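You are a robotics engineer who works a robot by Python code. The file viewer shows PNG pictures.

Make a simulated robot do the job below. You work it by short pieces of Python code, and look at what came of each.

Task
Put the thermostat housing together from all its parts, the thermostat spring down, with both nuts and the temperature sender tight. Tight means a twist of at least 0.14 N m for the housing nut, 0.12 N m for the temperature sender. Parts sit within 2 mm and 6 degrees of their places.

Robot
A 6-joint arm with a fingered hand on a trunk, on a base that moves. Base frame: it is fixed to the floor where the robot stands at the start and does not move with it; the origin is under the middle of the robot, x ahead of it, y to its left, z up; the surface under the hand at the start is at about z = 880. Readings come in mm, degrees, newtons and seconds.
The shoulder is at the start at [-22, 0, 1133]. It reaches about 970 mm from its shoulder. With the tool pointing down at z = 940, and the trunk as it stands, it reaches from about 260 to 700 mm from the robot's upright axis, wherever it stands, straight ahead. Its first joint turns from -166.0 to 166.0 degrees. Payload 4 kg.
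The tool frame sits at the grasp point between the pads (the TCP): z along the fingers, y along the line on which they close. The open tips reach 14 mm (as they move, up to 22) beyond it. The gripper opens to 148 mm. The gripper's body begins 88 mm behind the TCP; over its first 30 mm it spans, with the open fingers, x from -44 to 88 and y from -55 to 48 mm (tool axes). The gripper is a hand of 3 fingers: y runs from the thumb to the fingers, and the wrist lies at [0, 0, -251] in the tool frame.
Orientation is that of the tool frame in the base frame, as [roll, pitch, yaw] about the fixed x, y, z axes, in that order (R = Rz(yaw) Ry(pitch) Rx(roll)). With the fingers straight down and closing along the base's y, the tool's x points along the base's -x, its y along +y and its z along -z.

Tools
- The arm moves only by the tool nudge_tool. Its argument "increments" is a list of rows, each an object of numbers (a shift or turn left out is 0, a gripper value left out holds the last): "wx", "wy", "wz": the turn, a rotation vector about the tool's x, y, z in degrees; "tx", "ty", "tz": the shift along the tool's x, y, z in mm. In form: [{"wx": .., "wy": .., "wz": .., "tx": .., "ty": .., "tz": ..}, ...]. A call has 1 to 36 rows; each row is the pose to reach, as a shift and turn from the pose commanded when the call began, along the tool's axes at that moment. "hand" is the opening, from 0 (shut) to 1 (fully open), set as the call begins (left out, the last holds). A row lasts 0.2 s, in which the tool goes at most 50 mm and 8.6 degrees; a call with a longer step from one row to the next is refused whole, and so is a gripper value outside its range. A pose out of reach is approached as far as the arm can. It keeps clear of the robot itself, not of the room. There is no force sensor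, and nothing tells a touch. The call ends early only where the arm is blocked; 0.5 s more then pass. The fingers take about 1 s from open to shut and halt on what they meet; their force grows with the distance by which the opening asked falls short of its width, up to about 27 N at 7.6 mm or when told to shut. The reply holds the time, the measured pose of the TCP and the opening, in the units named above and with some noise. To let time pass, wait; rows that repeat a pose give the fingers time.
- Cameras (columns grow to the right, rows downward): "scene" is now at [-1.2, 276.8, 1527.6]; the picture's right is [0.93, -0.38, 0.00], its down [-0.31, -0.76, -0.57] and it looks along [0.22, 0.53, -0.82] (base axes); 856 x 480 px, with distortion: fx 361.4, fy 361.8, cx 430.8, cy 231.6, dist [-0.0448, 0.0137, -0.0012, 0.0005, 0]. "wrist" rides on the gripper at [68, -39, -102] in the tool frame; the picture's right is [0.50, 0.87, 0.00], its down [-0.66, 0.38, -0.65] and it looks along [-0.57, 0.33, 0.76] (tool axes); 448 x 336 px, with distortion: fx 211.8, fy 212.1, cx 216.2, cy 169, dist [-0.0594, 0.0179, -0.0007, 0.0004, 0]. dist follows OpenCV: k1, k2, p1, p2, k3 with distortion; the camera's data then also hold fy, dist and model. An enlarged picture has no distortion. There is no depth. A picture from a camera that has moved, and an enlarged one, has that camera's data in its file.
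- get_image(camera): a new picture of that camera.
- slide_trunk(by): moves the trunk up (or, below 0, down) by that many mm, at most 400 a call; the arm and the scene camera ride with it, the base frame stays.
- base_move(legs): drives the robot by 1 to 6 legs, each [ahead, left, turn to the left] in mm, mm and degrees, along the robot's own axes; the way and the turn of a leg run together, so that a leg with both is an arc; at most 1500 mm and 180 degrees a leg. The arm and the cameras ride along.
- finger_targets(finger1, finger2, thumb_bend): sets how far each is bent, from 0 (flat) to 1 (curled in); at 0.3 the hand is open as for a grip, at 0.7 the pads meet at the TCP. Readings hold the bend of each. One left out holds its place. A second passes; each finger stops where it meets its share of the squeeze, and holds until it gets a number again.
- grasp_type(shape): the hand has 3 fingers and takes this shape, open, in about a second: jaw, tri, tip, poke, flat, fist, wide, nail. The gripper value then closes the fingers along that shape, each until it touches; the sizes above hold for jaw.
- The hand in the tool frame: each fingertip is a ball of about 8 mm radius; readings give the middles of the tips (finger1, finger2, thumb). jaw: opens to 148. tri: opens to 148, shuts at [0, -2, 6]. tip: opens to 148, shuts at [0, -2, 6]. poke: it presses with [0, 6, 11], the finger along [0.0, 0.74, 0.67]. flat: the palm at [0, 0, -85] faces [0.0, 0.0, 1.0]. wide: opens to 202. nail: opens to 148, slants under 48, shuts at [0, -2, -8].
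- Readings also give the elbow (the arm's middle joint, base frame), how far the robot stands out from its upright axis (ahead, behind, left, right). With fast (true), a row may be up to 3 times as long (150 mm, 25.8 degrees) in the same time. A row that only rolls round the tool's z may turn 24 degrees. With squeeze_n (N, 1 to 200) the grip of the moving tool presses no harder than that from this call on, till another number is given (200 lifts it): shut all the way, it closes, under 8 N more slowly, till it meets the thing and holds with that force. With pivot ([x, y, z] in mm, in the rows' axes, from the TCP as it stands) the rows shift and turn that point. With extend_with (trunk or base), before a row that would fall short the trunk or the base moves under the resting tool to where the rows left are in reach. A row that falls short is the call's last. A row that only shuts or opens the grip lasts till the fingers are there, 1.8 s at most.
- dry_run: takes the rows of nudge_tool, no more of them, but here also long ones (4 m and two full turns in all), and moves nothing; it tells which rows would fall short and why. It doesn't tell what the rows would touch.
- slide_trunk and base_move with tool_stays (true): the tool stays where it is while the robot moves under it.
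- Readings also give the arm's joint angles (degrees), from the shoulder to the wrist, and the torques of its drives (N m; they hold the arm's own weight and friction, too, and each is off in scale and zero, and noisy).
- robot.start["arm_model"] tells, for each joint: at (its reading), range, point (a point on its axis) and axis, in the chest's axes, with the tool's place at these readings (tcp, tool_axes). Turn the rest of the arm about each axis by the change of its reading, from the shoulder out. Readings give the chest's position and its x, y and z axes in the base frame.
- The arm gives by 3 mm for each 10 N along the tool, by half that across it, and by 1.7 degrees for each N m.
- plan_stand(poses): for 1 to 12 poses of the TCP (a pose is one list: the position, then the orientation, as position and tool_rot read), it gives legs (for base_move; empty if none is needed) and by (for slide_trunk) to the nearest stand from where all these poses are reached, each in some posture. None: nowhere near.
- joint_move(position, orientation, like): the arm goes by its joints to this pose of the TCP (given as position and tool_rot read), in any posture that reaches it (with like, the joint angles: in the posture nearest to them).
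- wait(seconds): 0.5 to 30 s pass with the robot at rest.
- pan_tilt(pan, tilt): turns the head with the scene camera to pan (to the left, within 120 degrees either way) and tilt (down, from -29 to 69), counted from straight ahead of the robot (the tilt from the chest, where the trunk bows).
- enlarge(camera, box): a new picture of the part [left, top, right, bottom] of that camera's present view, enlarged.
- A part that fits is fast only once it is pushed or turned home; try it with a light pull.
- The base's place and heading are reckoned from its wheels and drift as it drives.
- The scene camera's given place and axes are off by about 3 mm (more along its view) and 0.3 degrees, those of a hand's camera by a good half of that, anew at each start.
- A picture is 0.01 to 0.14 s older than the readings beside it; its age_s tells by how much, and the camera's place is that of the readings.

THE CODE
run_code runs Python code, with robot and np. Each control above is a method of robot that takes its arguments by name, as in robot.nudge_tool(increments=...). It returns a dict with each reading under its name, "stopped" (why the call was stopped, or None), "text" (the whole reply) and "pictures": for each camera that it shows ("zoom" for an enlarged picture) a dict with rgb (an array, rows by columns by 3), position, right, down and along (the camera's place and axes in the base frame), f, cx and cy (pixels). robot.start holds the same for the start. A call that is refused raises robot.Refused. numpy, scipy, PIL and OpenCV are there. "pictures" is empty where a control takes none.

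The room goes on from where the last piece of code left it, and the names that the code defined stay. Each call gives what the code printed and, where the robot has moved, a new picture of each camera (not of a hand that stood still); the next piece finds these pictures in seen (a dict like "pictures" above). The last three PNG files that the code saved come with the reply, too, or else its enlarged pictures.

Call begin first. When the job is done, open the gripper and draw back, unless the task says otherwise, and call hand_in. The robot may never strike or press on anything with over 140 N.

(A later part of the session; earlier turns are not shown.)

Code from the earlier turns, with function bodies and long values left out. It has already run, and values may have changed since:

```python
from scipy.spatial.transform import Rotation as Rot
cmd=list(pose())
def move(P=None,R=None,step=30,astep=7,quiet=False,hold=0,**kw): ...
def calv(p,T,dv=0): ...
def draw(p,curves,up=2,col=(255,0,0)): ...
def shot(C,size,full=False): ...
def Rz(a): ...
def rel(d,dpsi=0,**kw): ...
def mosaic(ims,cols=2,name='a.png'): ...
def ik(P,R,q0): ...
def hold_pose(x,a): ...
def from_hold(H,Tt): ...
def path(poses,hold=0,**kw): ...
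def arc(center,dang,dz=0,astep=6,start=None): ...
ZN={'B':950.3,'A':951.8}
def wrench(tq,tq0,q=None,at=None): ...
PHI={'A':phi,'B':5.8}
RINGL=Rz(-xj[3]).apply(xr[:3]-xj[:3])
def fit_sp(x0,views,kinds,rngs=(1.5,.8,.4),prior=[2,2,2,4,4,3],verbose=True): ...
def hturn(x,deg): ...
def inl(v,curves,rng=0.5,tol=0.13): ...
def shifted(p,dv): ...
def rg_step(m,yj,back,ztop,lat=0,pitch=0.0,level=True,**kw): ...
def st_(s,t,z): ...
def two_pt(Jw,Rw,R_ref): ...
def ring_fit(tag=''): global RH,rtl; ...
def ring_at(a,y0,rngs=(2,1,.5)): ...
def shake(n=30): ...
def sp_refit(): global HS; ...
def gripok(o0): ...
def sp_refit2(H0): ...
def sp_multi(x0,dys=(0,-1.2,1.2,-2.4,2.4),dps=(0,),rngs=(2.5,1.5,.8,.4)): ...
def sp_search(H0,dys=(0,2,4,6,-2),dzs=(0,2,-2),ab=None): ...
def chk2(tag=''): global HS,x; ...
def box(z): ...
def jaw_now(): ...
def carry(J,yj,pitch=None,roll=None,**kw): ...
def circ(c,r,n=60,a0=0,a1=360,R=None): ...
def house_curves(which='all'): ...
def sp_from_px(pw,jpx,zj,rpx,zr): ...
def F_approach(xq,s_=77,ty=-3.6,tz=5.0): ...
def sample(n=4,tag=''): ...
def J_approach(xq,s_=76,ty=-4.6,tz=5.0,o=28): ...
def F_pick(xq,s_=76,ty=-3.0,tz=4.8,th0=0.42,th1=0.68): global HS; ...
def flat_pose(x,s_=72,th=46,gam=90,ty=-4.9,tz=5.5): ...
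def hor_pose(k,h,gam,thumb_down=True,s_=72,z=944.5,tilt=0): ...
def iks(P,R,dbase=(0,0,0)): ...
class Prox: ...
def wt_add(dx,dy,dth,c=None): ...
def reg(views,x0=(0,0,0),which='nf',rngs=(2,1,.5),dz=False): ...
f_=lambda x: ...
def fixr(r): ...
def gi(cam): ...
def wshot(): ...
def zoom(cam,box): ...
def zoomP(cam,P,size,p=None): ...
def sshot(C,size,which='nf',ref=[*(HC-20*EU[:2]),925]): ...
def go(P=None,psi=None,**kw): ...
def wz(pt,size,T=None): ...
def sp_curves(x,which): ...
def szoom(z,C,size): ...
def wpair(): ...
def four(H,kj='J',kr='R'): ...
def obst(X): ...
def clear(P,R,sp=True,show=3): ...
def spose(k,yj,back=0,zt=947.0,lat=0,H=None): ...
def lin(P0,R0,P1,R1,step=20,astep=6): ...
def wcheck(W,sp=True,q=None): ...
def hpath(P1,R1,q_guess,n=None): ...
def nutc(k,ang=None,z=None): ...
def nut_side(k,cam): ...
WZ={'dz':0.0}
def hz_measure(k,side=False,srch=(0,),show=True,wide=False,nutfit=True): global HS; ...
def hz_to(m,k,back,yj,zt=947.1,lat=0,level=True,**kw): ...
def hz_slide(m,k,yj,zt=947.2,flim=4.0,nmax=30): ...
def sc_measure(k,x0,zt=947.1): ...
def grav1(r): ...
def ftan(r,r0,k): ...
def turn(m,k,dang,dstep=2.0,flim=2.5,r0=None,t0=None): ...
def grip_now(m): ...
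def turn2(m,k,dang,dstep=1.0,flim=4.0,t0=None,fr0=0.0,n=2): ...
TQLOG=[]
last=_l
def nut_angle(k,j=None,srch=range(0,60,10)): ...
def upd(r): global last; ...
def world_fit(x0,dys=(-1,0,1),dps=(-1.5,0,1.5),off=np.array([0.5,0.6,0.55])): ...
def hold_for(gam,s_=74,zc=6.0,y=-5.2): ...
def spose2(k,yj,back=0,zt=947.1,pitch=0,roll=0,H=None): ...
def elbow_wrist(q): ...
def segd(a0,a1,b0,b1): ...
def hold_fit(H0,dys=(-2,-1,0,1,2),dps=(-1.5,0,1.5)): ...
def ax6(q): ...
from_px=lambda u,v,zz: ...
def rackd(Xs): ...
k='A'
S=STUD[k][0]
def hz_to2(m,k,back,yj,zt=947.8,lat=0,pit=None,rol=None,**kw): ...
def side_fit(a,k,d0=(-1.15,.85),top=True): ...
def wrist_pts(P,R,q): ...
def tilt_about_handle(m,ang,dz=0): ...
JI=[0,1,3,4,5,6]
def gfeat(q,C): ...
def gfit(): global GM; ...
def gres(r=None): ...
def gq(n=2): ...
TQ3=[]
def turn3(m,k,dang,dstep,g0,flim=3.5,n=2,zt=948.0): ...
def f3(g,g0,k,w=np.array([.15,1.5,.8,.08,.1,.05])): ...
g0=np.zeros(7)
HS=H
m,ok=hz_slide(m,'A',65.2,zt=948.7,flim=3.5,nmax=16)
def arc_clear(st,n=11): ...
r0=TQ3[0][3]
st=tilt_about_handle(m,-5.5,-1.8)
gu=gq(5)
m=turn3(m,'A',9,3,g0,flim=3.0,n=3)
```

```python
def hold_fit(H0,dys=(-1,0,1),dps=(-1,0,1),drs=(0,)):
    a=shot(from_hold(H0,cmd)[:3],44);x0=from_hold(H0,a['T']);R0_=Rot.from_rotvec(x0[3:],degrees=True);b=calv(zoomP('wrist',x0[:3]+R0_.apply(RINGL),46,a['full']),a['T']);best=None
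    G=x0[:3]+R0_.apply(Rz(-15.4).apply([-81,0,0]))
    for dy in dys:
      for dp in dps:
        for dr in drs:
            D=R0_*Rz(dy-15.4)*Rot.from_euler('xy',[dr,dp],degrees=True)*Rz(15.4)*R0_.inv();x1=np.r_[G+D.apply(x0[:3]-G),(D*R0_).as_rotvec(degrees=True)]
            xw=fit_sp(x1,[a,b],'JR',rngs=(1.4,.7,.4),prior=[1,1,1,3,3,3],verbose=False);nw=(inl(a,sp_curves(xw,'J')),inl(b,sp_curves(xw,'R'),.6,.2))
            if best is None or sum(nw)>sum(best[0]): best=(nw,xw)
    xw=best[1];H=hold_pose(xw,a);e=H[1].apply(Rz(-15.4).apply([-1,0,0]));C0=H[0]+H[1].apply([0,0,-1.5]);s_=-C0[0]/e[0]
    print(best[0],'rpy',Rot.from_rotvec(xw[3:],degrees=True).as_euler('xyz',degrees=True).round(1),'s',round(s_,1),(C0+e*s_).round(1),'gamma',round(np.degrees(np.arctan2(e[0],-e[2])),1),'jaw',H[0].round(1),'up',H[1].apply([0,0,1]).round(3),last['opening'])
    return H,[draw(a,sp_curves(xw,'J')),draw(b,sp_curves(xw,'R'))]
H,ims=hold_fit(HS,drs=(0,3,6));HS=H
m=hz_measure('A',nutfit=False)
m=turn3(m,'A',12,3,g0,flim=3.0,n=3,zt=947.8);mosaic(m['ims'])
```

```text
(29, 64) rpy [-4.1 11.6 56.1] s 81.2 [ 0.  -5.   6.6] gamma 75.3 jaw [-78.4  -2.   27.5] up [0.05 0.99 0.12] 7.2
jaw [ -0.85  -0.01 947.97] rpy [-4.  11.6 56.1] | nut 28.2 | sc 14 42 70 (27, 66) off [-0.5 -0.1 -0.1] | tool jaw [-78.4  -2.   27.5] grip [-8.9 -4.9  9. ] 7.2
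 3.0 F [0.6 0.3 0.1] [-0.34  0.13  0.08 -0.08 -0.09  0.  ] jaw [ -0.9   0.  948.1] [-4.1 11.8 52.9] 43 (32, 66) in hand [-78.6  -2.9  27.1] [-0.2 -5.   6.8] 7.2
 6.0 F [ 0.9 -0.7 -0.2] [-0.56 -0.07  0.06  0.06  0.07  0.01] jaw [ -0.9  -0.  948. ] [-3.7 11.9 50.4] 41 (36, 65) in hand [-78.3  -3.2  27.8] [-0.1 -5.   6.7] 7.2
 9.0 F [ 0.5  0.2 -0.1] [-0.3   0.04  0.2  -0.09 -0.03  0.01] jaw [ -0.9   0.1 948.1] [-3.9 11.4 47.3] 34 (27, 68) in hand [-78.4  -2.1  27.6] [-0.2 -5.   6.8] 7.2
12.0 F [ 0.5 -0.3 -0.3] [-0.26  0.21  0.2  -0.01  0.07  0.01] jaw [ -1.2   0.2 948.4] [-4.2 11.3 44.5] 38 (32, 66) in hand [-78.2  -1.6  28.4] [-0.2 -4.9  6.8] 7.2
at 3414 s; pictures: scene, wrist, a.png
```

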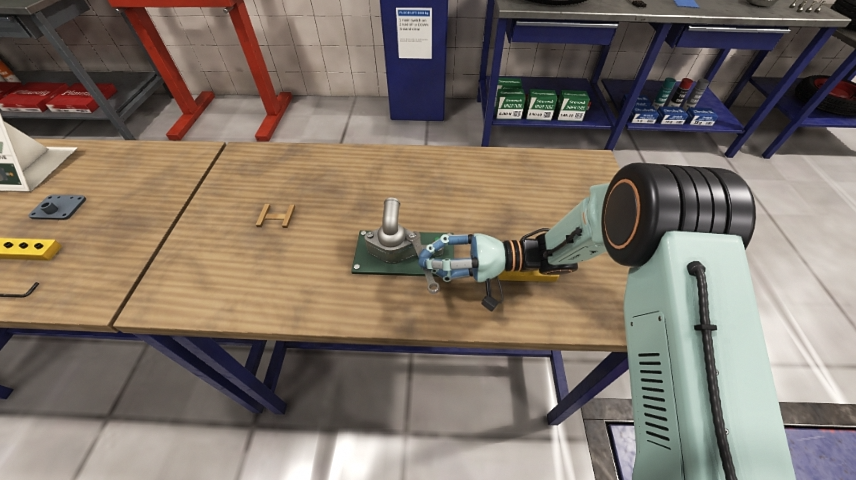

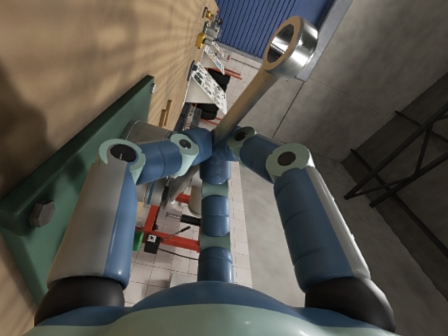

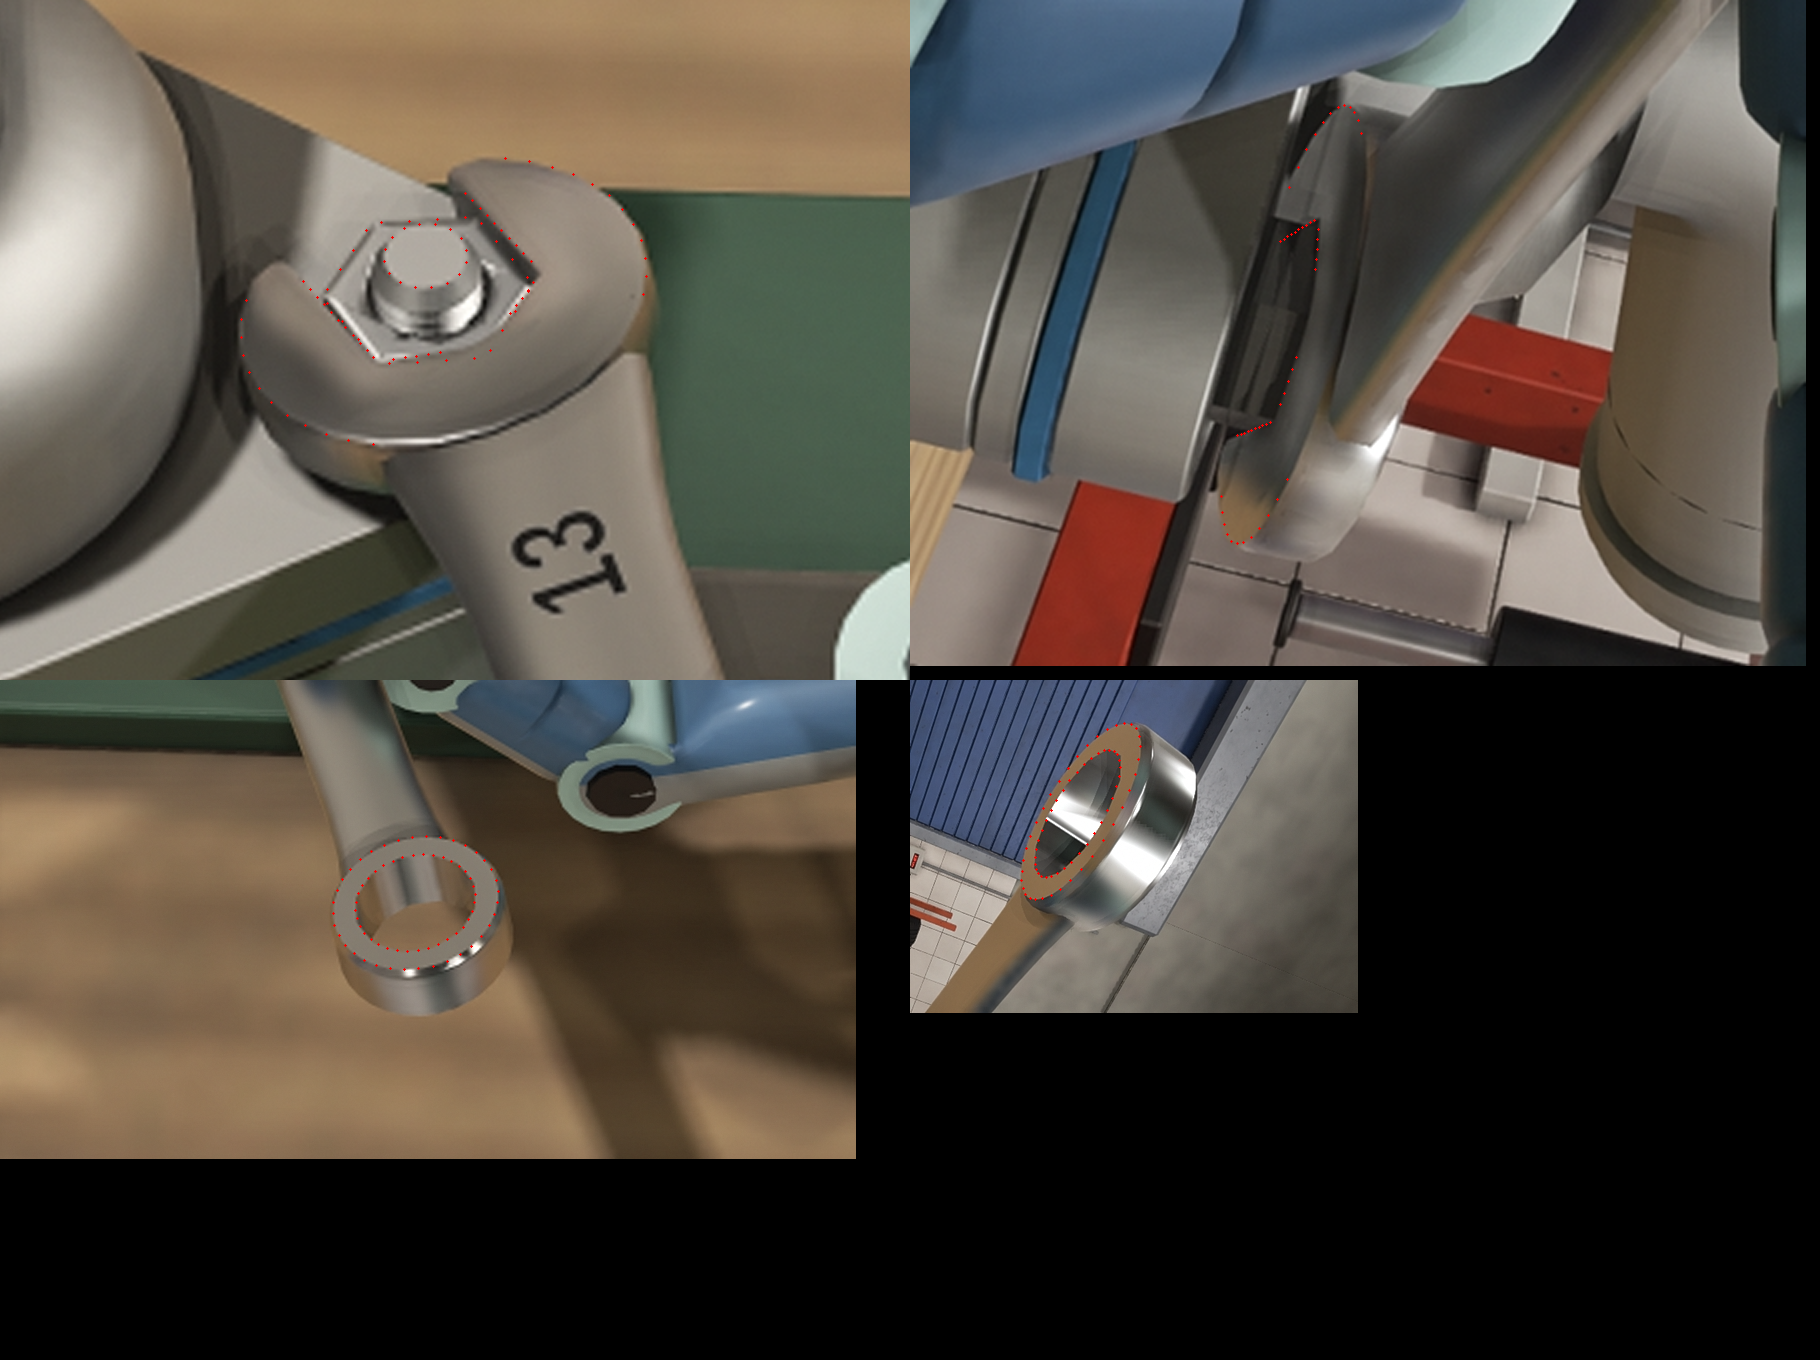

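```python
m=turn3(m,'A',21,3,g0,flim=3.0,n=3,zt=947.8);mosaic(m['ims'])
```

```text
3.0 F [ 0.8 -0.6 -0.3] [-0.4  -0.08  0.05  0.05  0.1  -0.01] jaw [ -0.9   0.2 948.1] [-3.9 11.6 41.7] 38 (34, 63) in hand [-78.2  -2.5  28.4] [-0.1 -4.9  6.8] 7.2
 6.0 F [ 0.8  0.4 -0.2] [-0.47  0.06  0.19 -0.16 -0.01  0.01] jaw [ -0.4  -0.  947.6] [-3.7 11.6 38.5] 40 (29, 65) in hand [-78.3  -2.5  28.1] [-0.1 -5.   6.7] 7.2
 9.0 F [1.2 2.2 0.2] [-0.93  0.28  0.81 -0.59 -0.24  0.03] jaw [ -0.7   0.1 948. ] [-3.4 11.7 35.8] 38 (29, 68) in hand [-78.4  -2.7  28.1] [-0.3 -5.   6.7] 7.2
12.0 F [0.5 1.5 0.1] [-0.46  0.3   0.58 -0.37 -0.12  0.01] jaw [ -1.    0.2 948.3] [-3.6 11.5 32.8] 39 (32, 62) in hand [-78.2  -2.3  28.4] [-0.2 -5.   6.6] 7.2
15.0 F [ 0.6  0.9 -0.1] [-0.49  0.12  0.38 -0.26 -0.04  0.01] jaw [ -0.9   0.2 948.1] [-3.8 11.6 30. ] 39 (31, 68) in hand [-78.1  -2.8  29.1] [-0.3 -5.1  6.7] 7.2
18.0 F [ 1.   0.5 -0.2] [-0.62  0.14  0.29 -0.21  0.01 -0.  ] jaw [ -0.8   0.2 948. ] [-3.6 11.6 27. ] 38 (31, 66) in hand [-78.2  -2.7  28.7] [-0.3 -5.   6.8] 7.2
21.0 F [ 1.4  0.1 -0.4] [-0.76  0.27 -0.06 -0.17  0.06  0.01] jaw [ -0.3   0.1 947.5] [-3.2 11.5 24.2] 40 (30, 62) in hand [-78.2  -2.6  28.8] [-0.3 -5.   6.7] 7.2
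at 3426 s; pictures: scene, wrist, a.png
```

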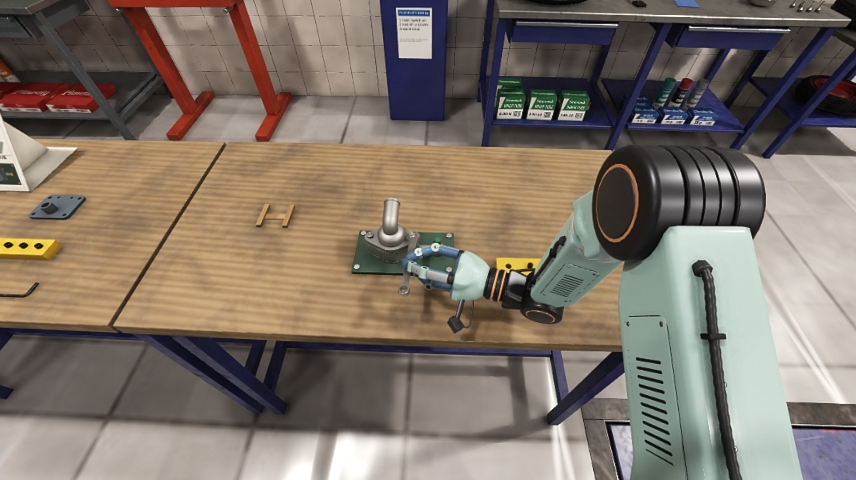

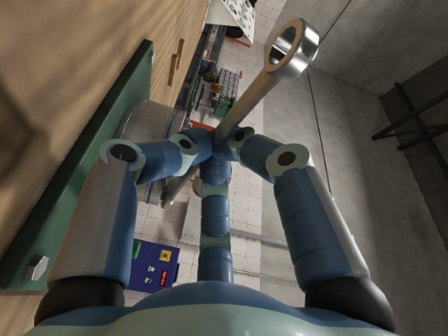

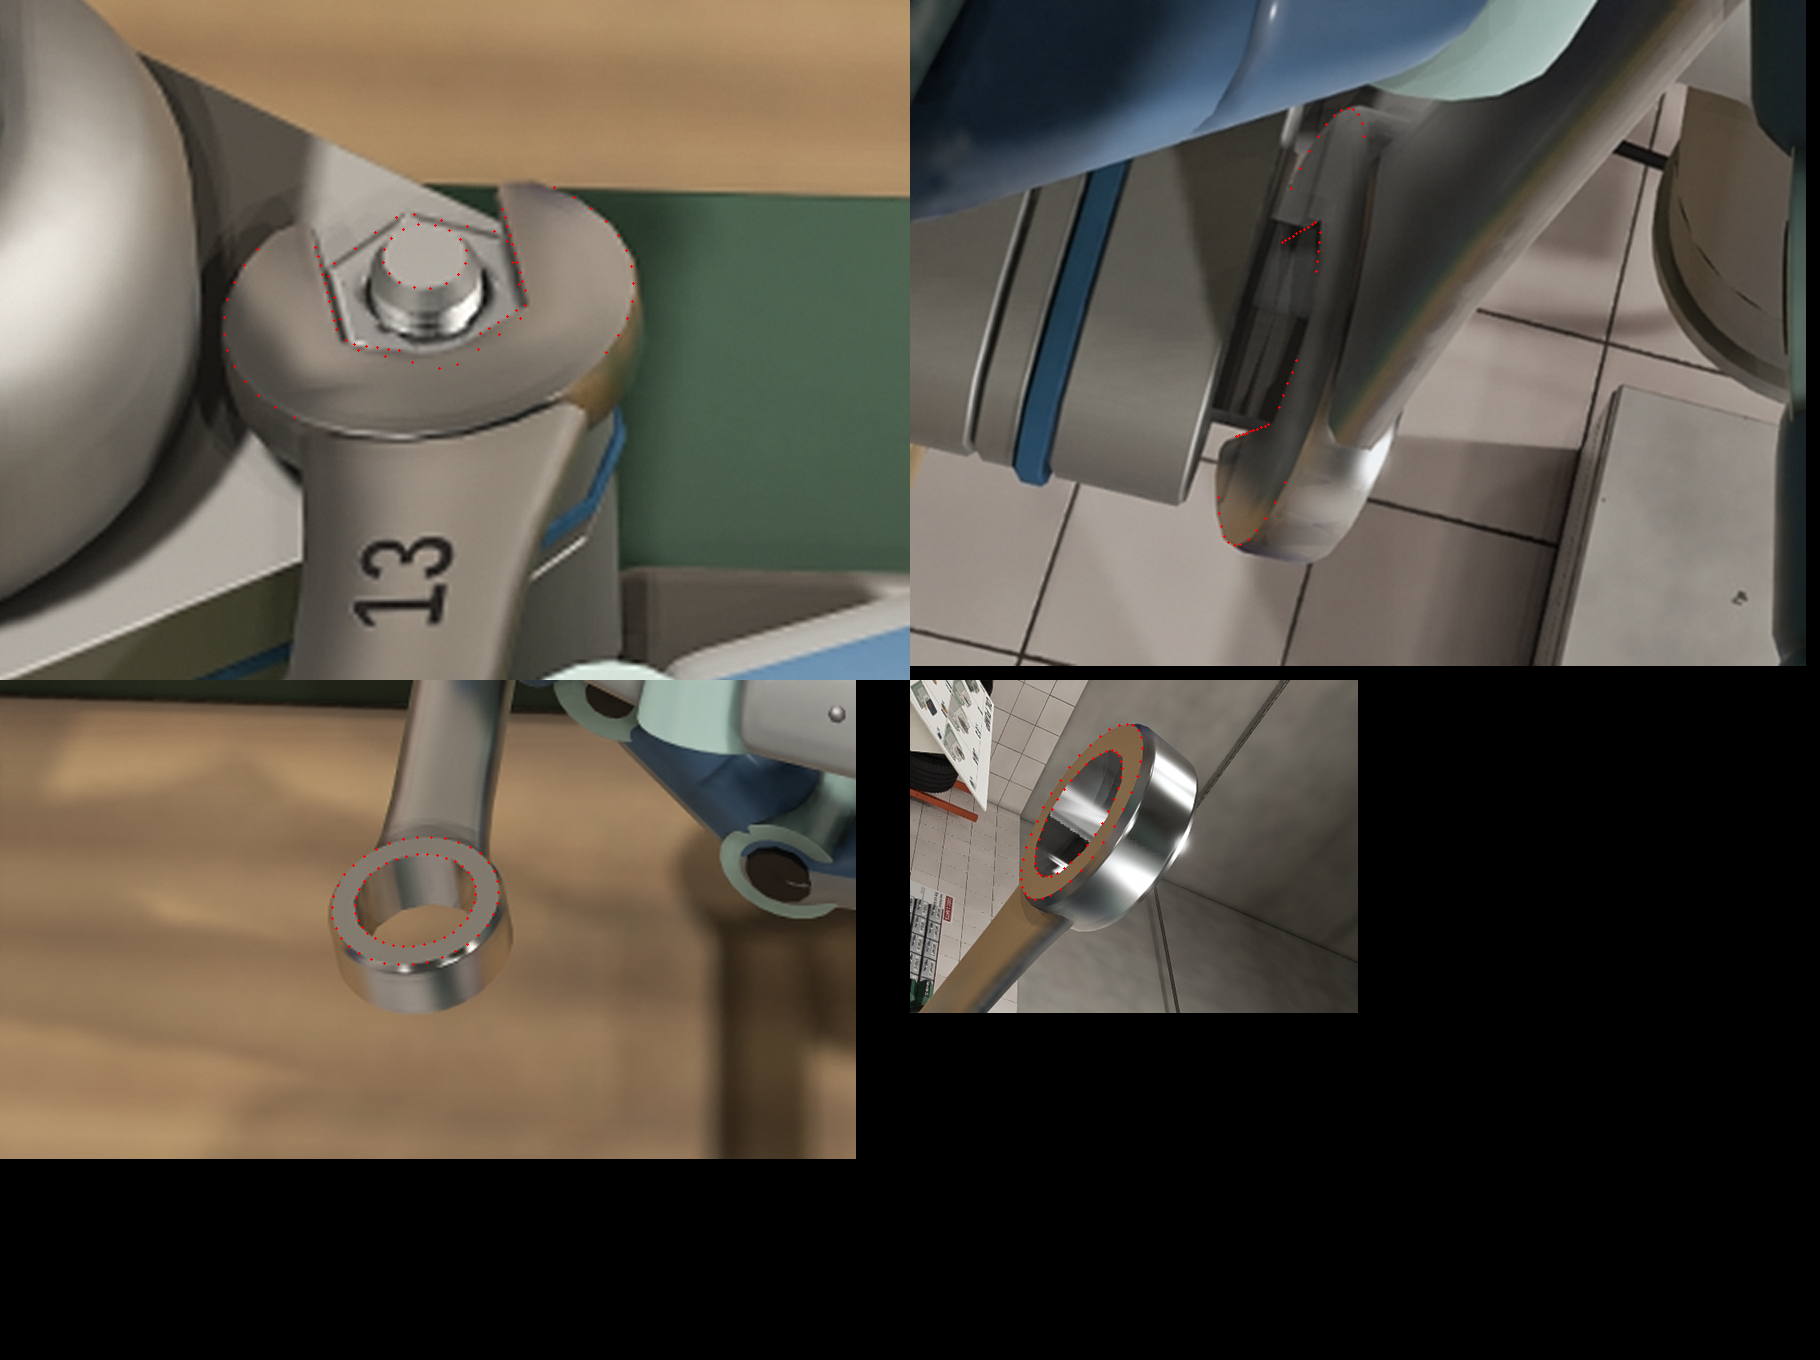

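```python
m=turn3(m,'A',21,3,g0,flim=3.3,n=3,zt=947.8);mosaic(m['ims'])
```

```text
3.0 F [ 1.6  0.8 -0.3] [-1.01  0.4   0.28 -0.32  0.01 -0.01] jaw [ -0.7   0.2 947.8] [-3.1 11.5 21.3] 39 (30, 67) in hand [-78.3  -2.4  28.6] [-0.3 -5.   6.7] 7.2
 5.0 F [ 1.2  0.2 -0.3] [-0.65  0.31 -0.15 -0.16  0.05 -0.  ] jaw [ -1.    0.2 948.2] [-2.9 11.6 19.4] 39 (28, 68) in hand [-78.1  -2.7  29.2] [-0.3 -4.9  6.7] 7.2
 8.0 F [ 2.3  0.5 -0.4] [-1.29  0.51  0.19 -0.32  0.06 -0.01] jaw [ -0.5   0.2 947.6] [-2.6 11.6 16.7] 36 (25, 65) in hand [-78.1  -2.6  29. ] [-0.3 -5.   6.6] 7.3
10.0 F [0.6 0.9 0. ] [-0.6   0.28  0.2  -0.26 -0.03 -0.  ] jaw [ -0.9   0.2 947.9] [-2.5 11.3 14.2] 42 (29, 64) in hand [-78.4  -2.5  28.6] [-0.5 -5.   6.7] 7.3
13.0 F [ 0.2  0.6 -0. ] [-0.31  0.15  0.09 -0.15  0.01  0.  ] jaw [ -0.9   0.2 947.9] [-2.2 11.2 11.3] 43 (32, 66) in hand [-78.6  -2.8  28.8] [-0.7 -4.9  6.6] 7.3
16.0 F [ 0.9 -0.7 -0.2] [-0.15  0.22 -0.22  0.08  0.04 -0.02] jaw [ -0.8   0.2 947.8] [-2.1 11.3  8.7] 44 (34, 64) in hand [-78.4  -2.9  29.1] [-0.6 -4.9  6.6] 7.3
19.0 F [ 0.3  0.1 -0.1] [-0.16  0.19 -0.07 -0.06  0.02 -0.02] jaw [ -0.7   0.2 947.6] [-1.5 11.   5.8] 43 (32, 66) in hand [-78.3  -2.7  29.3] [-0.6 -4.9  6.4] 7.3
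21.0 F [ 1.5 -0.8 -0.7] [-0.22 -0.03 -0.53  0.06  0.17 -0.02] jaw [ -0.9   0.2 947.9] [-1.  11.   4.4] 37 (32, 67) in hand [-78.   -2.9  29.7] [-0.5 -4.9  6.2] 7.3
at 3439 s; pictures: scene, wrist, a.png
```

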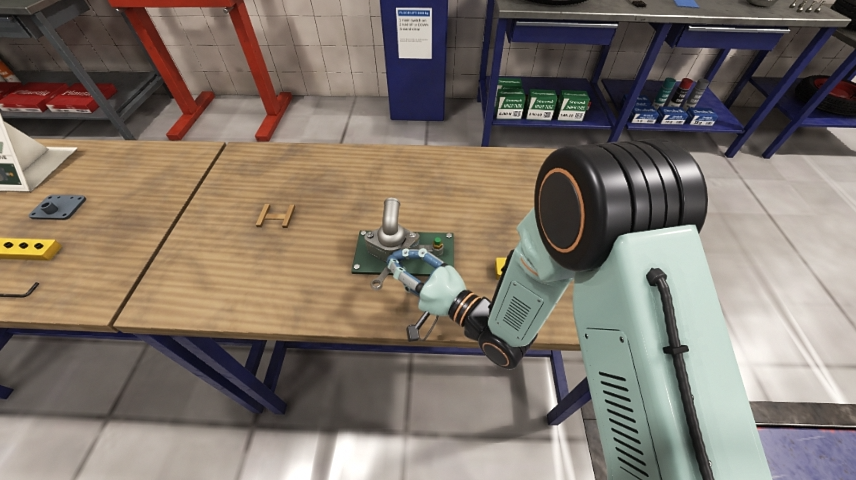

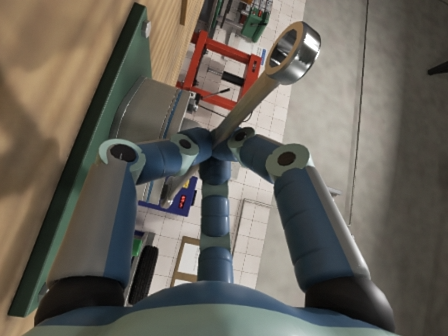

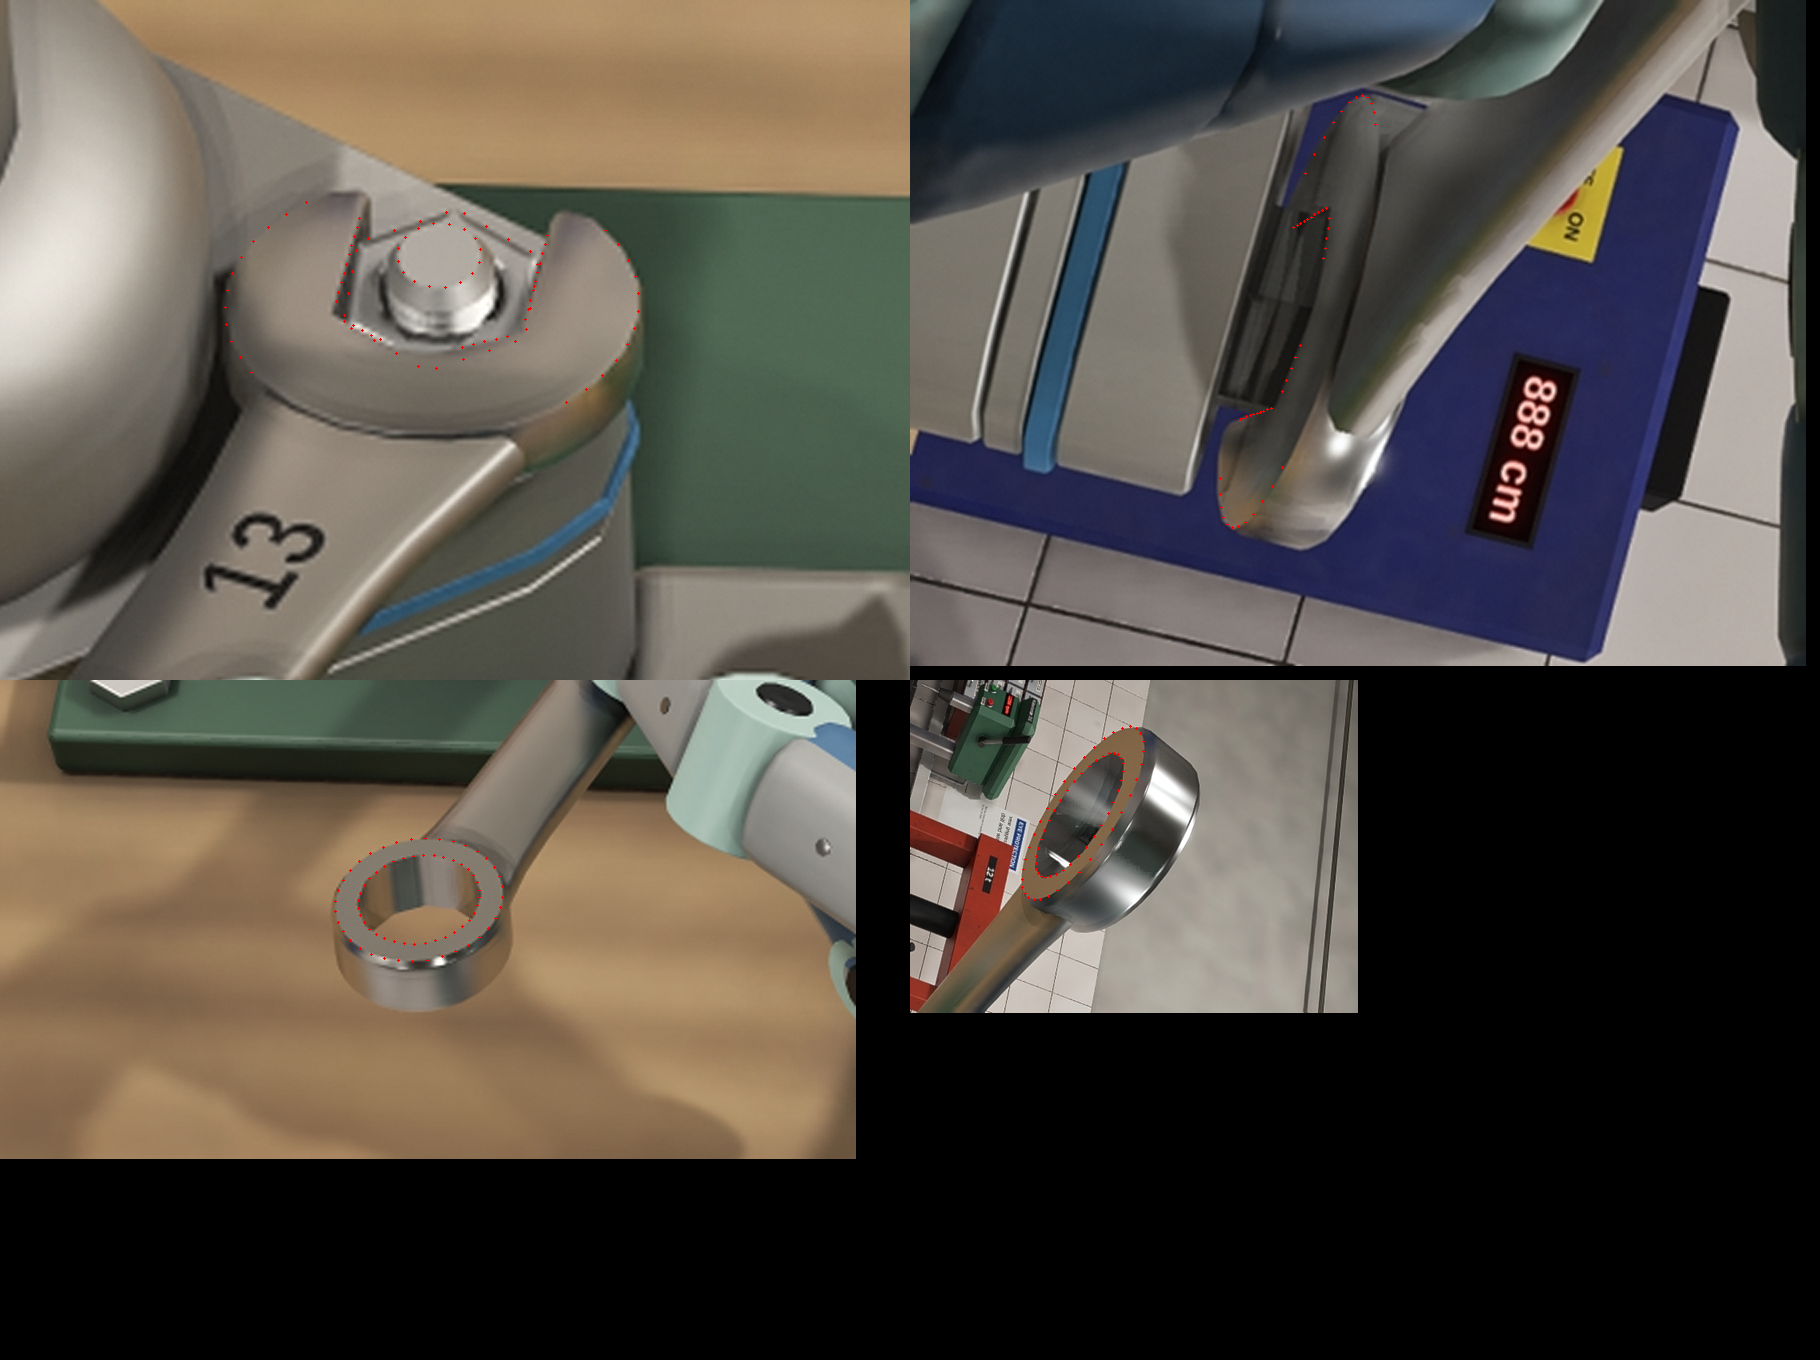

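```python
print('B log');
t00=None
for kk,yy,r_,tq in TQLOG:
    print(kk,round(yy,1),r_['time_s'],np.array(tq)[JI].round(2),np.array(r_['joint angles'])[JI])
print('A log')
for kk,yy,F_,r_,g_ in sorted(TQ3,key=lambda t:-t[1]):
    print(int(r_['time_s']>3380)+1,round(yy,1),r_['time_s'],np.array(r_['joint torques'])[JI],np.array(r_['joint angles'])[JI],r_['tool_rot'][2])
```

```text
B log
B -24.1 3239.0 [  0.6  -19.8   -2.16   0.53  -1.42   0.  ] [  3.5  52.2 116.5 -49.7 -87.8   4.8]
B -25.0 3240.0 [  1.08 -19.54  -1.98   0.51  -1.38  -0.  ] [  3.   52.1 116.9 -48.3 -88.    4.4]
B -25.8 3241.0 [  0.97 -19.76  -2.41   0.64  -1.39   0.  ] [  2.5  52.1 117.3 -46.8 -88.1   4.1]
B -26.6 3242.0 [  0.69 -19.8   -2.55   0.56  -1.42   0.  ] [  2.   52.  117.8 -45.2 -88.2   3.7]
B -27.6 3243.0 [  0.69 -19.95  -2.34   0.46  -1.46  -0.02] [  1.4  52.  118.3 -43.5 -88.5   3.1]
B -28.5 3244.0 [  0.45 -19.73  -2.47   0.44  -1.48  -0.03] [  0.8  51.9 118.7 -41.9 -88.7   2.8]
B -29.3 3245.0 [  0.74 -19.82  -2.57   0.62  -1.47  -0.01] [  0.2  51.8 119.1 -40.3 -88.8   2.5]
B -30.6 3246.0 [  0.5  -19.06  -1.85   0.25  -1.48  -0.02] [ -0.4  51.8 119.4 -38.7 -88.9   2.2]
B -31.1 3247.0 [  0.79 -19.37  -2.1    0.38  -1.44   0.  ] [ -1.   51.7 119.7 -37.2 -89.1   2. ]
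B -32.1 3248.0 [  0.16 -19.46  -1.87   0.14  -1.44   0.02] [ -1.6  51.7 120.  -35.5 -89.2   1.7]
B -33.8 3249.2 [ -0.34 -19.61  -2.16   0.12  -1.45   0.  ] [ -3.   51.6 120.6 -31.8 -89.5   1.2]
B -35.5 3250.4 [ -0.96 -19.43  -2.16  -0.2   -1.48   0.02] [ -4.2  51.8 120.9 -28.9 -90.2   1.1]
B -37.4 3251.6 [ -0.56 -19.75  -2.54   0.06  -1.48   0.  ] [ -5.6  51.8 121.3 -25.3 -90.5   0.7]
B -38.7 3252.6 [ -0.46 -19.73  -2.41   0.02  -1.46   0.  ] [ -6.1  51.5 121.4 -24.  -90.    0.5]
B -40.0 3253.8 [  0.47 -19.58  -2.84   0.38  -1.43  -0.01] [ -7.5  51.6 121.6 -20.5 -90.3   0.3]
B -41.0 3254.8 [  0.54 -19.88  -2.92   0.45  -1.42  -0.01] [ -8.1  51.6 121.7 -18.9 -90.3   0.3]
B -42.0 3255.8 [  0.93 -19.8   -2.92   0.62  -1.48   0.  ] [ -8.8  51.6 121.8 -17.3 -90.3   0.3]
B -43.2 3256.8 [ -0.09 -19.66  -2.83   0.13  -1.46   0.  ] [ -9.5  51.8 121.6 -15.7 -90.7  -0.2]
B -43.8 3257.8 [  0.38 -19.77  -2.74   0.31  -1.45  -0.02] [-10.1  51.8 121.7 -14.2 -90.7  -0.2]
B -44.6 3258.8 [  0.78 -19.44  -2.26   0.42  -1.46   0.  ] [-10.7  51.9 121.5 -12.6 -90.6  -0.3]
B -43.8 3260.6 [  0.09 -19.04  -1.13  -0.08  -1.41  -0.  ] [-12.3  52.  121.2  -8.5 -90.6  -0.4]
A log
2 61.8 3403.8 [ -0.38 -22.77  -4.1    0.75  -1.08   0.01] [  -7.7   63.9   69.6 -111.  -102.6   47.5] -148.3
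1 61.4 3333.2 [ -0.32 -22.65  -4.61   0.94  -0.77   0.01] [  -7.8   63.3   70.5 -111.  -101.5   47.2] -148.8
2 58.7 3405.5 [ -0.04 -22.5   -3.83   0.64  -1.17   0.  ] [  -7.5   62.1   74.4 -109.   -99.9   45.2] -151.6
1 58.5 3334.6 [ -0.36 -22.41  -4.17   0.62  -1.11   0.02] [  -7.6   61.5   75.2 -109.   -99.    45.1] -151.9
1 56.2 3336.0 [ -0.07 -21.87  -3.72   0.61  -1.15   0.03] [  -7.4   60.    79.1 -107.   -96.8   42.8] -154.9
2 56.1 3407.4 [ -0.36 -22.32  -3.63   0.56  -1.2   -0.02] [  -7.4   60.3   78.7 -107.2  -97.4   43.5] -154.4
1 53.0 3337.4 [ -0.04 -21.55  -3.59   0.49  -1.29   0.01] [  -7.4   58.4   83.5 -104.4  -94.5   40.8] -158.2
2 52.9 3409.1 [ -0.39 -21.83  -3.47   0.52  -1.25  -0.01] [  -7.4   58.7   82.8 -104.9  -95.1   41.1] -157.4
2 50.4 3410.8 [ -0.78 -21.39  -3.49   0.65  -1.1    0.01] [  -7.4   57.3   86.6 -102.3  -93.1   39.1] -160.6
1 50.0 3338.9 [  0.1  -21.34  -3.3    0.52  -1.21   0.01] [  -7.5   57.    87.2 -102.1  -92.4   38.9] -161.0
2 47.3 3412.5 [ -0.2  -21.26  -3.05   0.47  -1.24  -0.02] [ -7.5  56.2  90.2 -99.6 -91.3  37. ] -163.4
1 46.9 3340.3 [  0.01 -21.42  -3.15   0.45  -1.2    0.02] [ -7.6  55.8  90.8 -99.4 -90.6  36.4] -163.8
2 44.5 3414.2 [ -0.21 -20.7   -2.98   0.53  -1.19   0.  ] [ -7.7  54.8  94.  -96.7 -89.2  34.9] -166.7
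1 44.0 3341.7 [ -0.08 -20.59  -2.97   0.33  -1.33   0.02] [ -7.9  54.6  94.5 -96.2 -88.8  34.1] -167.1
2 41.7 3415.9 [ -0.12 -20.61  -2.88   0.59  -1.16   0.  ] [ -8.   53.7  97.2 -93.7 -87.9  32.6] -169.6
1 41.2 3343.1 [  0.06 -20.51  -3.17   0.56  -1.18   0.02] [ -8.2  53.3  97.7 -93.3 -87.1  32.2] -170.1
2 38.5 3417.6 [ -0.28 -20.37  -2.62   0.38  -1.26   0.  ] [ -8.4  52.8 100.4 -90.3 -86.6  30.4] -172.5
1 38.1 3344.5 [ -0.05 -20.38  -2.77   0.54  -1.2    0.02] [ -8.6  52.4 100.8 -90.  -85.9  30.1] -173.1
2 35.8 3419.3 [ -0.85 -19.88  -1.74  -0.13  -1.55   0.02] [ -8.9  51.9 103.4 -87.  -85.6  28.3] -175.4
1 34.9 3345.9 [  0.03 -19.89  -2.82   0.57  -1.19   0.  ] [ -9.2  51.6 103.9 -86.2 -84.9  27.8] -176.1
2 32.8 3421.0 [ -0.56 -19.63  -1.85   0.07  -1.4    0.01] [ -9.6  50.8 106.5 -83.3 -84.3  26.1] -178.6
1 31.8 3347.3 [  0.03 -19.74  -2.44   0.44  -1.22   0.01] [ -9.9  50.7 106.8 -82.6 -83.7  25.7] -179.1
2 30.0 3422.8 [ -0.43 -19.75  -1.81   0.17  -1.34  -0.04] [-10.4  50.1 109.4 -79.1 -83.7  23.4] 178.2
1 29.1 3348.7 [ -0.1  -19.13  -2.38   0.33  -1.29   0.01] [-10.7  49.9 109.4 -78.9 -83.1  23.6] 178.0
2 27.0 3424.5 [ -0.73 -18.93  -1.81   0.12  -1.32  -0.02] [-11.3  49.7 111.8 -75.3 -83.3  21.4] 175.4
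1 25.7 3350.2 [ -0.4  -19.05  -1.48  -0.03  -1.42   0.02] [-11.7  49.3 112.2 -74.5 -82.7  21.2] 174.8
2 24.2 3426.2 [ -0.78 -18.71  -1.71   0.06  -1.3   -0.01] [-12.3  49.2 114.1 -71.2 -83.2  19.4] 172.5
1 23.2 3351.7 [ -0.12 -18.74  -1.79   0.1   -1.38   0.04] [-12.7  48.6 114.6 -70.5 -82.   19.3] 171.9
2 21.3 3428.0 [ -1.08 -18.65  -1.33  -0.14  -1.37   0.  ] [-13.4  48.8 116.2 -67.1 -83.2  17.4] 169.7
1 20.3 3353.1 [ -0.1  -18.6   -1.95   0.22  -1.34  -0.02] [-13.9  48.3 116.8 -65.9 -82.3  16.7] 168.9
2 19.4 3429.5 [ -0.79 -18.37  -1.69  -0.04  -1.29  -0.01] [-14.4  48.3 118.  -63.6 -83.   15.9] 167.4
1 17.5 3354.5 [ -0.17 -18.45  -1.55   0.06  -1.34  -0.01] [-15.2  48.  118.7 -61.6 -82.6  14.8] 166.0
2 16.7 3431.2 [ -1.52 -18.2   -1.07  -0.31  -1.31  -0.01] [-15.7  48.1 119.7 -59.6 -83.4  14.3] 164.6
2 14.2 3432.7 [ -1.05 -18.24  -0.97  -0.26  -1.42  -0.02] [-16.8  48.  120.9 -56.3 -83.7  13.2] 162.6
1 14.2 3355.9 [ -0.26 -18.43  -1.46   0.02  -1.33   0.01] [-16.8  47.7 120.8 -56.4 -83.   12.9] 162.7
2 11.3 3434.4 [ -0.85 -18.08  -1.03  -0.21  -1.4    0.04] [-18.6  47.9 122.7 -51.2 -84.6  11.1] 159.4
1 10.9 3357.3 [ -1.04 -18.21  -0.94  -0.33  -1.42   0.02] [-18.4  47.5 122.3 -52.  -83.5  11.5] 160.0
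1 9.2 3358.5 [ -0.84 -17.96  -1.18  -0.2   -1.38   0.02] [-19.6  47.5 123.3 -48.7 -83.9  10.6] 157.9
2 8.7 3436.1 [ -0.67 -18.13  -1.26  -0.06  -1.34  -0.02] [-20.3  47.7 124.1 -46.5 -84.9   9.8] 156.6
1 6.1 3359.9 [ -1.18 -17.99  -0.7   -0.51  -1.42   0.01] [-21.5  47.4 124.6 -43.8 -84.7   9.4] 155.0
2 5.8 3437.8 [ -0.97 -18.04  -1.12  -0.23  -1.34  -0.02] [-22.3  47.6 125.4 -41.3 -85.7   8.7] 153.5
2 4.4 3439.3 [ -0.9  -17.95  -1.54  -0.14  -1.23  -0.02] [-23.5  47.7 126.  -38.2 -86.2   8.1] 151.6
1 3.4 3361.3 [ -1.06 -17.87  -0.84  -0.43  -1.44   0.  ] [-23.5  47.3 125.8 -38.6 -85.4   8.3] 151.9
1 2.2 3362.3 [ -1.13 -18.03  -0.88  -0.34  -1.39   0.  ] [-24.2  47.4 126.  -36.9 -85.7   8. ] 150.8
at 3439 s; pictures: none, as the robot has not moved
```

```python
def cyc(n=3,back=3.2,extra=0.0):
    out=[]
    for i in range(n):
        path(arc(S,back,astep=1.6),hold=2);path(arc(S,-0.6,astep=1),hold=2);tu=gq(2)
        path(arc(S,-(back-0.6)-extra,astep=1.3),hold=2);t1=gq(1);t2=gq(3);out.append((t1-tu,t2-tu))
        print('F',f3(t1,tu,k).round(1),f3(t2,tu,k).round(1),wrench(t2,tu).round(1),(t2-tu)[JI].round(2),'unl',tu[JI].round(2))
    return out
o_=cyc(3,extra=0.7)
m=hz_measure('A',nutfit=False);print(last['tool_rot'])
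```

```text
F [ 1.9 -0.7 -0.6] [ 1.5 -0.4 -0.5] [ 0.6  1.4 -0.5] [-0.4   0.14 -0.27 -0.03  0.11 -0.02] unl [-0.    0.   -0.14 -0.06  0.04  0.01]
F [ 4.2 -0.6 -0.5] [ 3.2  0.  -0.6] [-0.1  2.5 -0.5] [-1.28  0.15 -0.07 -0.26  0.12 -0.02] unl [ 0.19  0.19 -0.07 -0.1   0.01  0.02]
F [0.2 1.6 0.4] [0.4 1.2 0.1] [-1.   0.8  0.1] [-0.69  0.18  0.14 -0.32 -0.01 -0.02] unl [ 0.74 -0.21 -0.39  0.38  0.06 -0.01]
jaw [ -0.23   0.22 948.17] rpy [-2.7 11.4  2.3] | nut 36.3 | sc 9 41 56 (28, 63) off [-1.8 -0.7  0.2] | tool jaw [-77.9  -2.7  30.5] grip [-9.2 -4.9  9. ] 7.3
[92.2, -10.6, 149.1]
at 3451 s; pictures: scene, wrist, 7586_zoom.png, 7587_zoom.png, 7588_zoom.png
```

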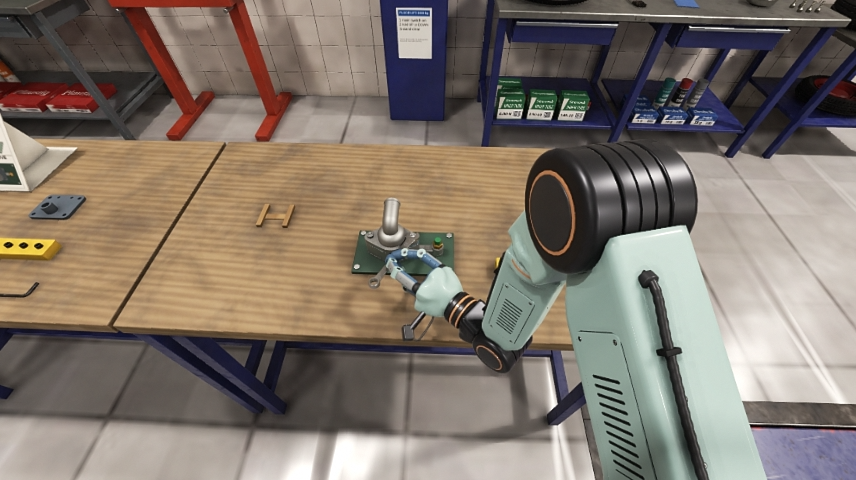

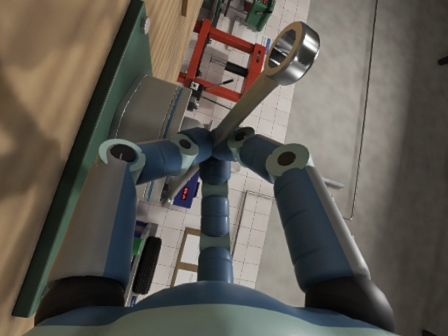

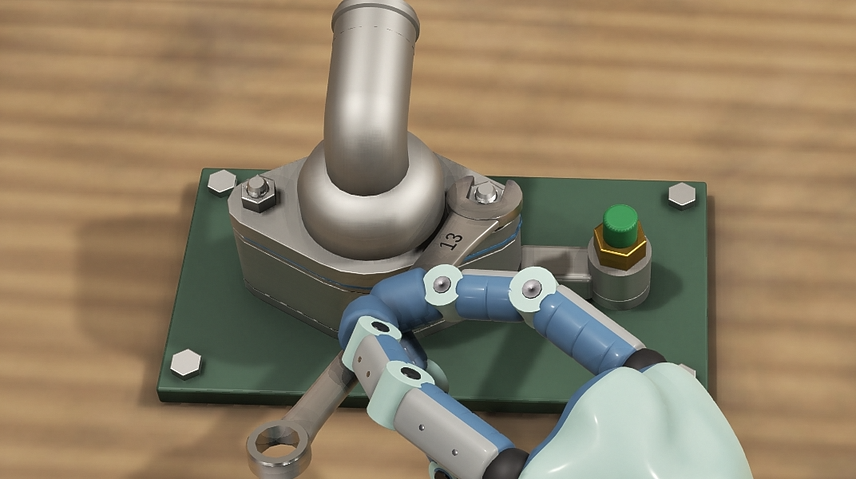

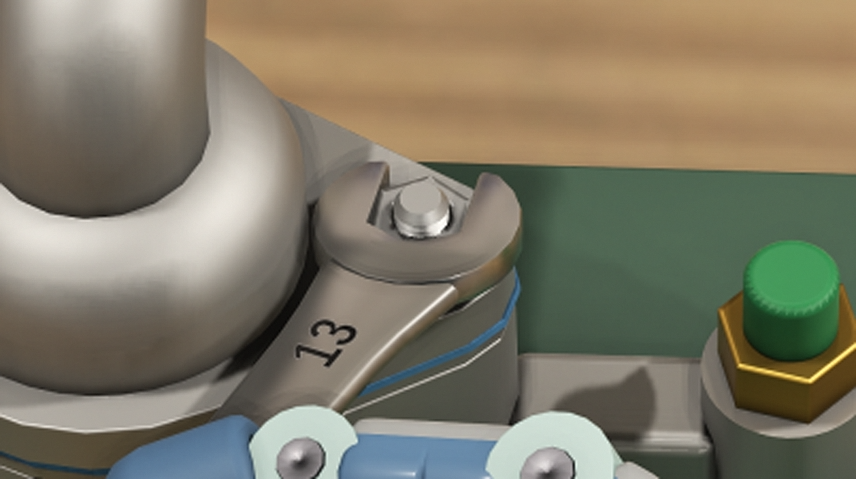

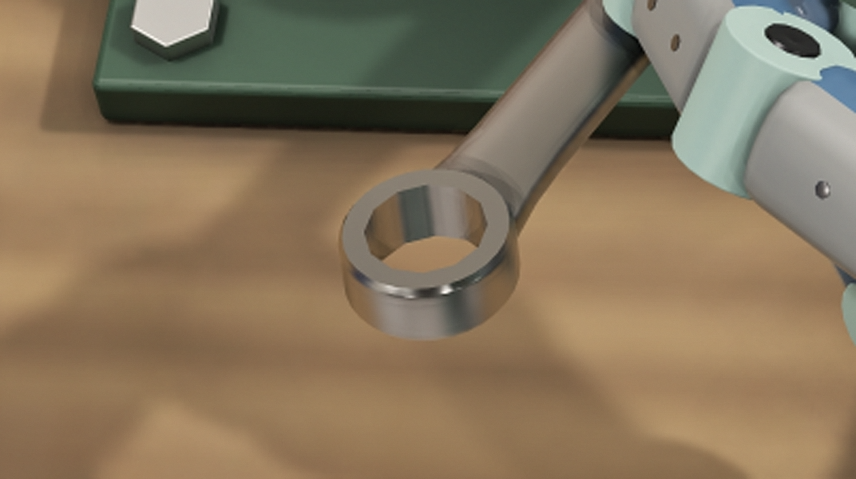

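```python
path(arc(S,2.8,astep=1.0),hold=2);m=hz_measure('A',nutfit=False)
st=tilt_about_handle(m,3,0);move(*st,astep=1,step=1,hold=3,quiet=True);H,ims=hold_fit(HS,dys=(0,),dps=(0,),drs=(-3,0,3));HS=H
m=hz_measure('A',nutfit=False);yj=5.0;gb=gq(2)
for d,lat in ((1.5,0),(2,0),(2,0),(2,0),(3,0),(3,0),(3,-.3),(4,-1),(5,-3)):
    rel(Rz(yj).apply([-d,lat,0.1]),quiet=True,hold=2,step=1.5);F=wrench(gq(1),gb);print(d,F.round(1),last['opening'])
    if np.linalg.norm(F[:2])>4: break
aA,imA=nut_angle('A');PHI['A']=aA
m=hz_measure('A',wide=True);mosaic(m['ims'])
```

```text
jaw [  0.07   0.3  947.85] rpy [-3.7 11.2  4.5] | nut 36.3 | sc 9 36 53 (31, 63) off [-1.9 -1.1  0. ] | tool jaw [-78.2  -2.3  29.5] grip [-9.2 -4.9  9.1] 7.3
(24, 65) rpy [-2.9 10.7  4.3] s 81.6 [ 0.  -5.1  6.3] gamma 73.3 jaw [-78.1  -2.3  29.9] up [0.06 0.99 0.15] 7.3
jaw [  0.18   0.26 948.76] rpy [-2.9 10.7  4.4] | nut 36.3 | sc 10 43 61 (21, 66) off [-1.7 -0.4  0.1] | tool jaw [-78.1  -2.2  29.9] grip [-9.2 -4.9  9.1] 7.3
1.5 [-0.3  0.4  0.1] 7.3
2 [-0.6 -0.1  0.1] 7.3
2 [-1.1  0.4  0.2] 7.3
2 [-1.2  0.2  0.2] 7.3
3 [-1.   0.   0.3] 7.3
3 [-1.2  0.   0.3] 7.3
3 [-1.  -0.3  0.2] 7.3
4 [-0.8  0.2  0.2] 7.3
5 [-1.4 -0.6  0.4] 7.3
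nut A [(np.float64(21.7), np.float64(34.7)), (np.float64(21.7), np.float64(34.7)), (np.float64(21.7), np.float64(34.7)), (np.float64(21.7), np.float64(34.3)), (np.float64(21.7), np.float64(34.8))]
jaw [-25.06  -4.75 950.49] rpy [-3.6 10.6  3.9] | nut 34.8 | sc 27 50 60 (17, 67) off [-1.  -0.6 -0.2] | tool jaw [-78.1  -2.   30. ] grip [-9.2 -5.   9.3] 7.3
at 3463 s; pictures: scene, wrist, a.png
```

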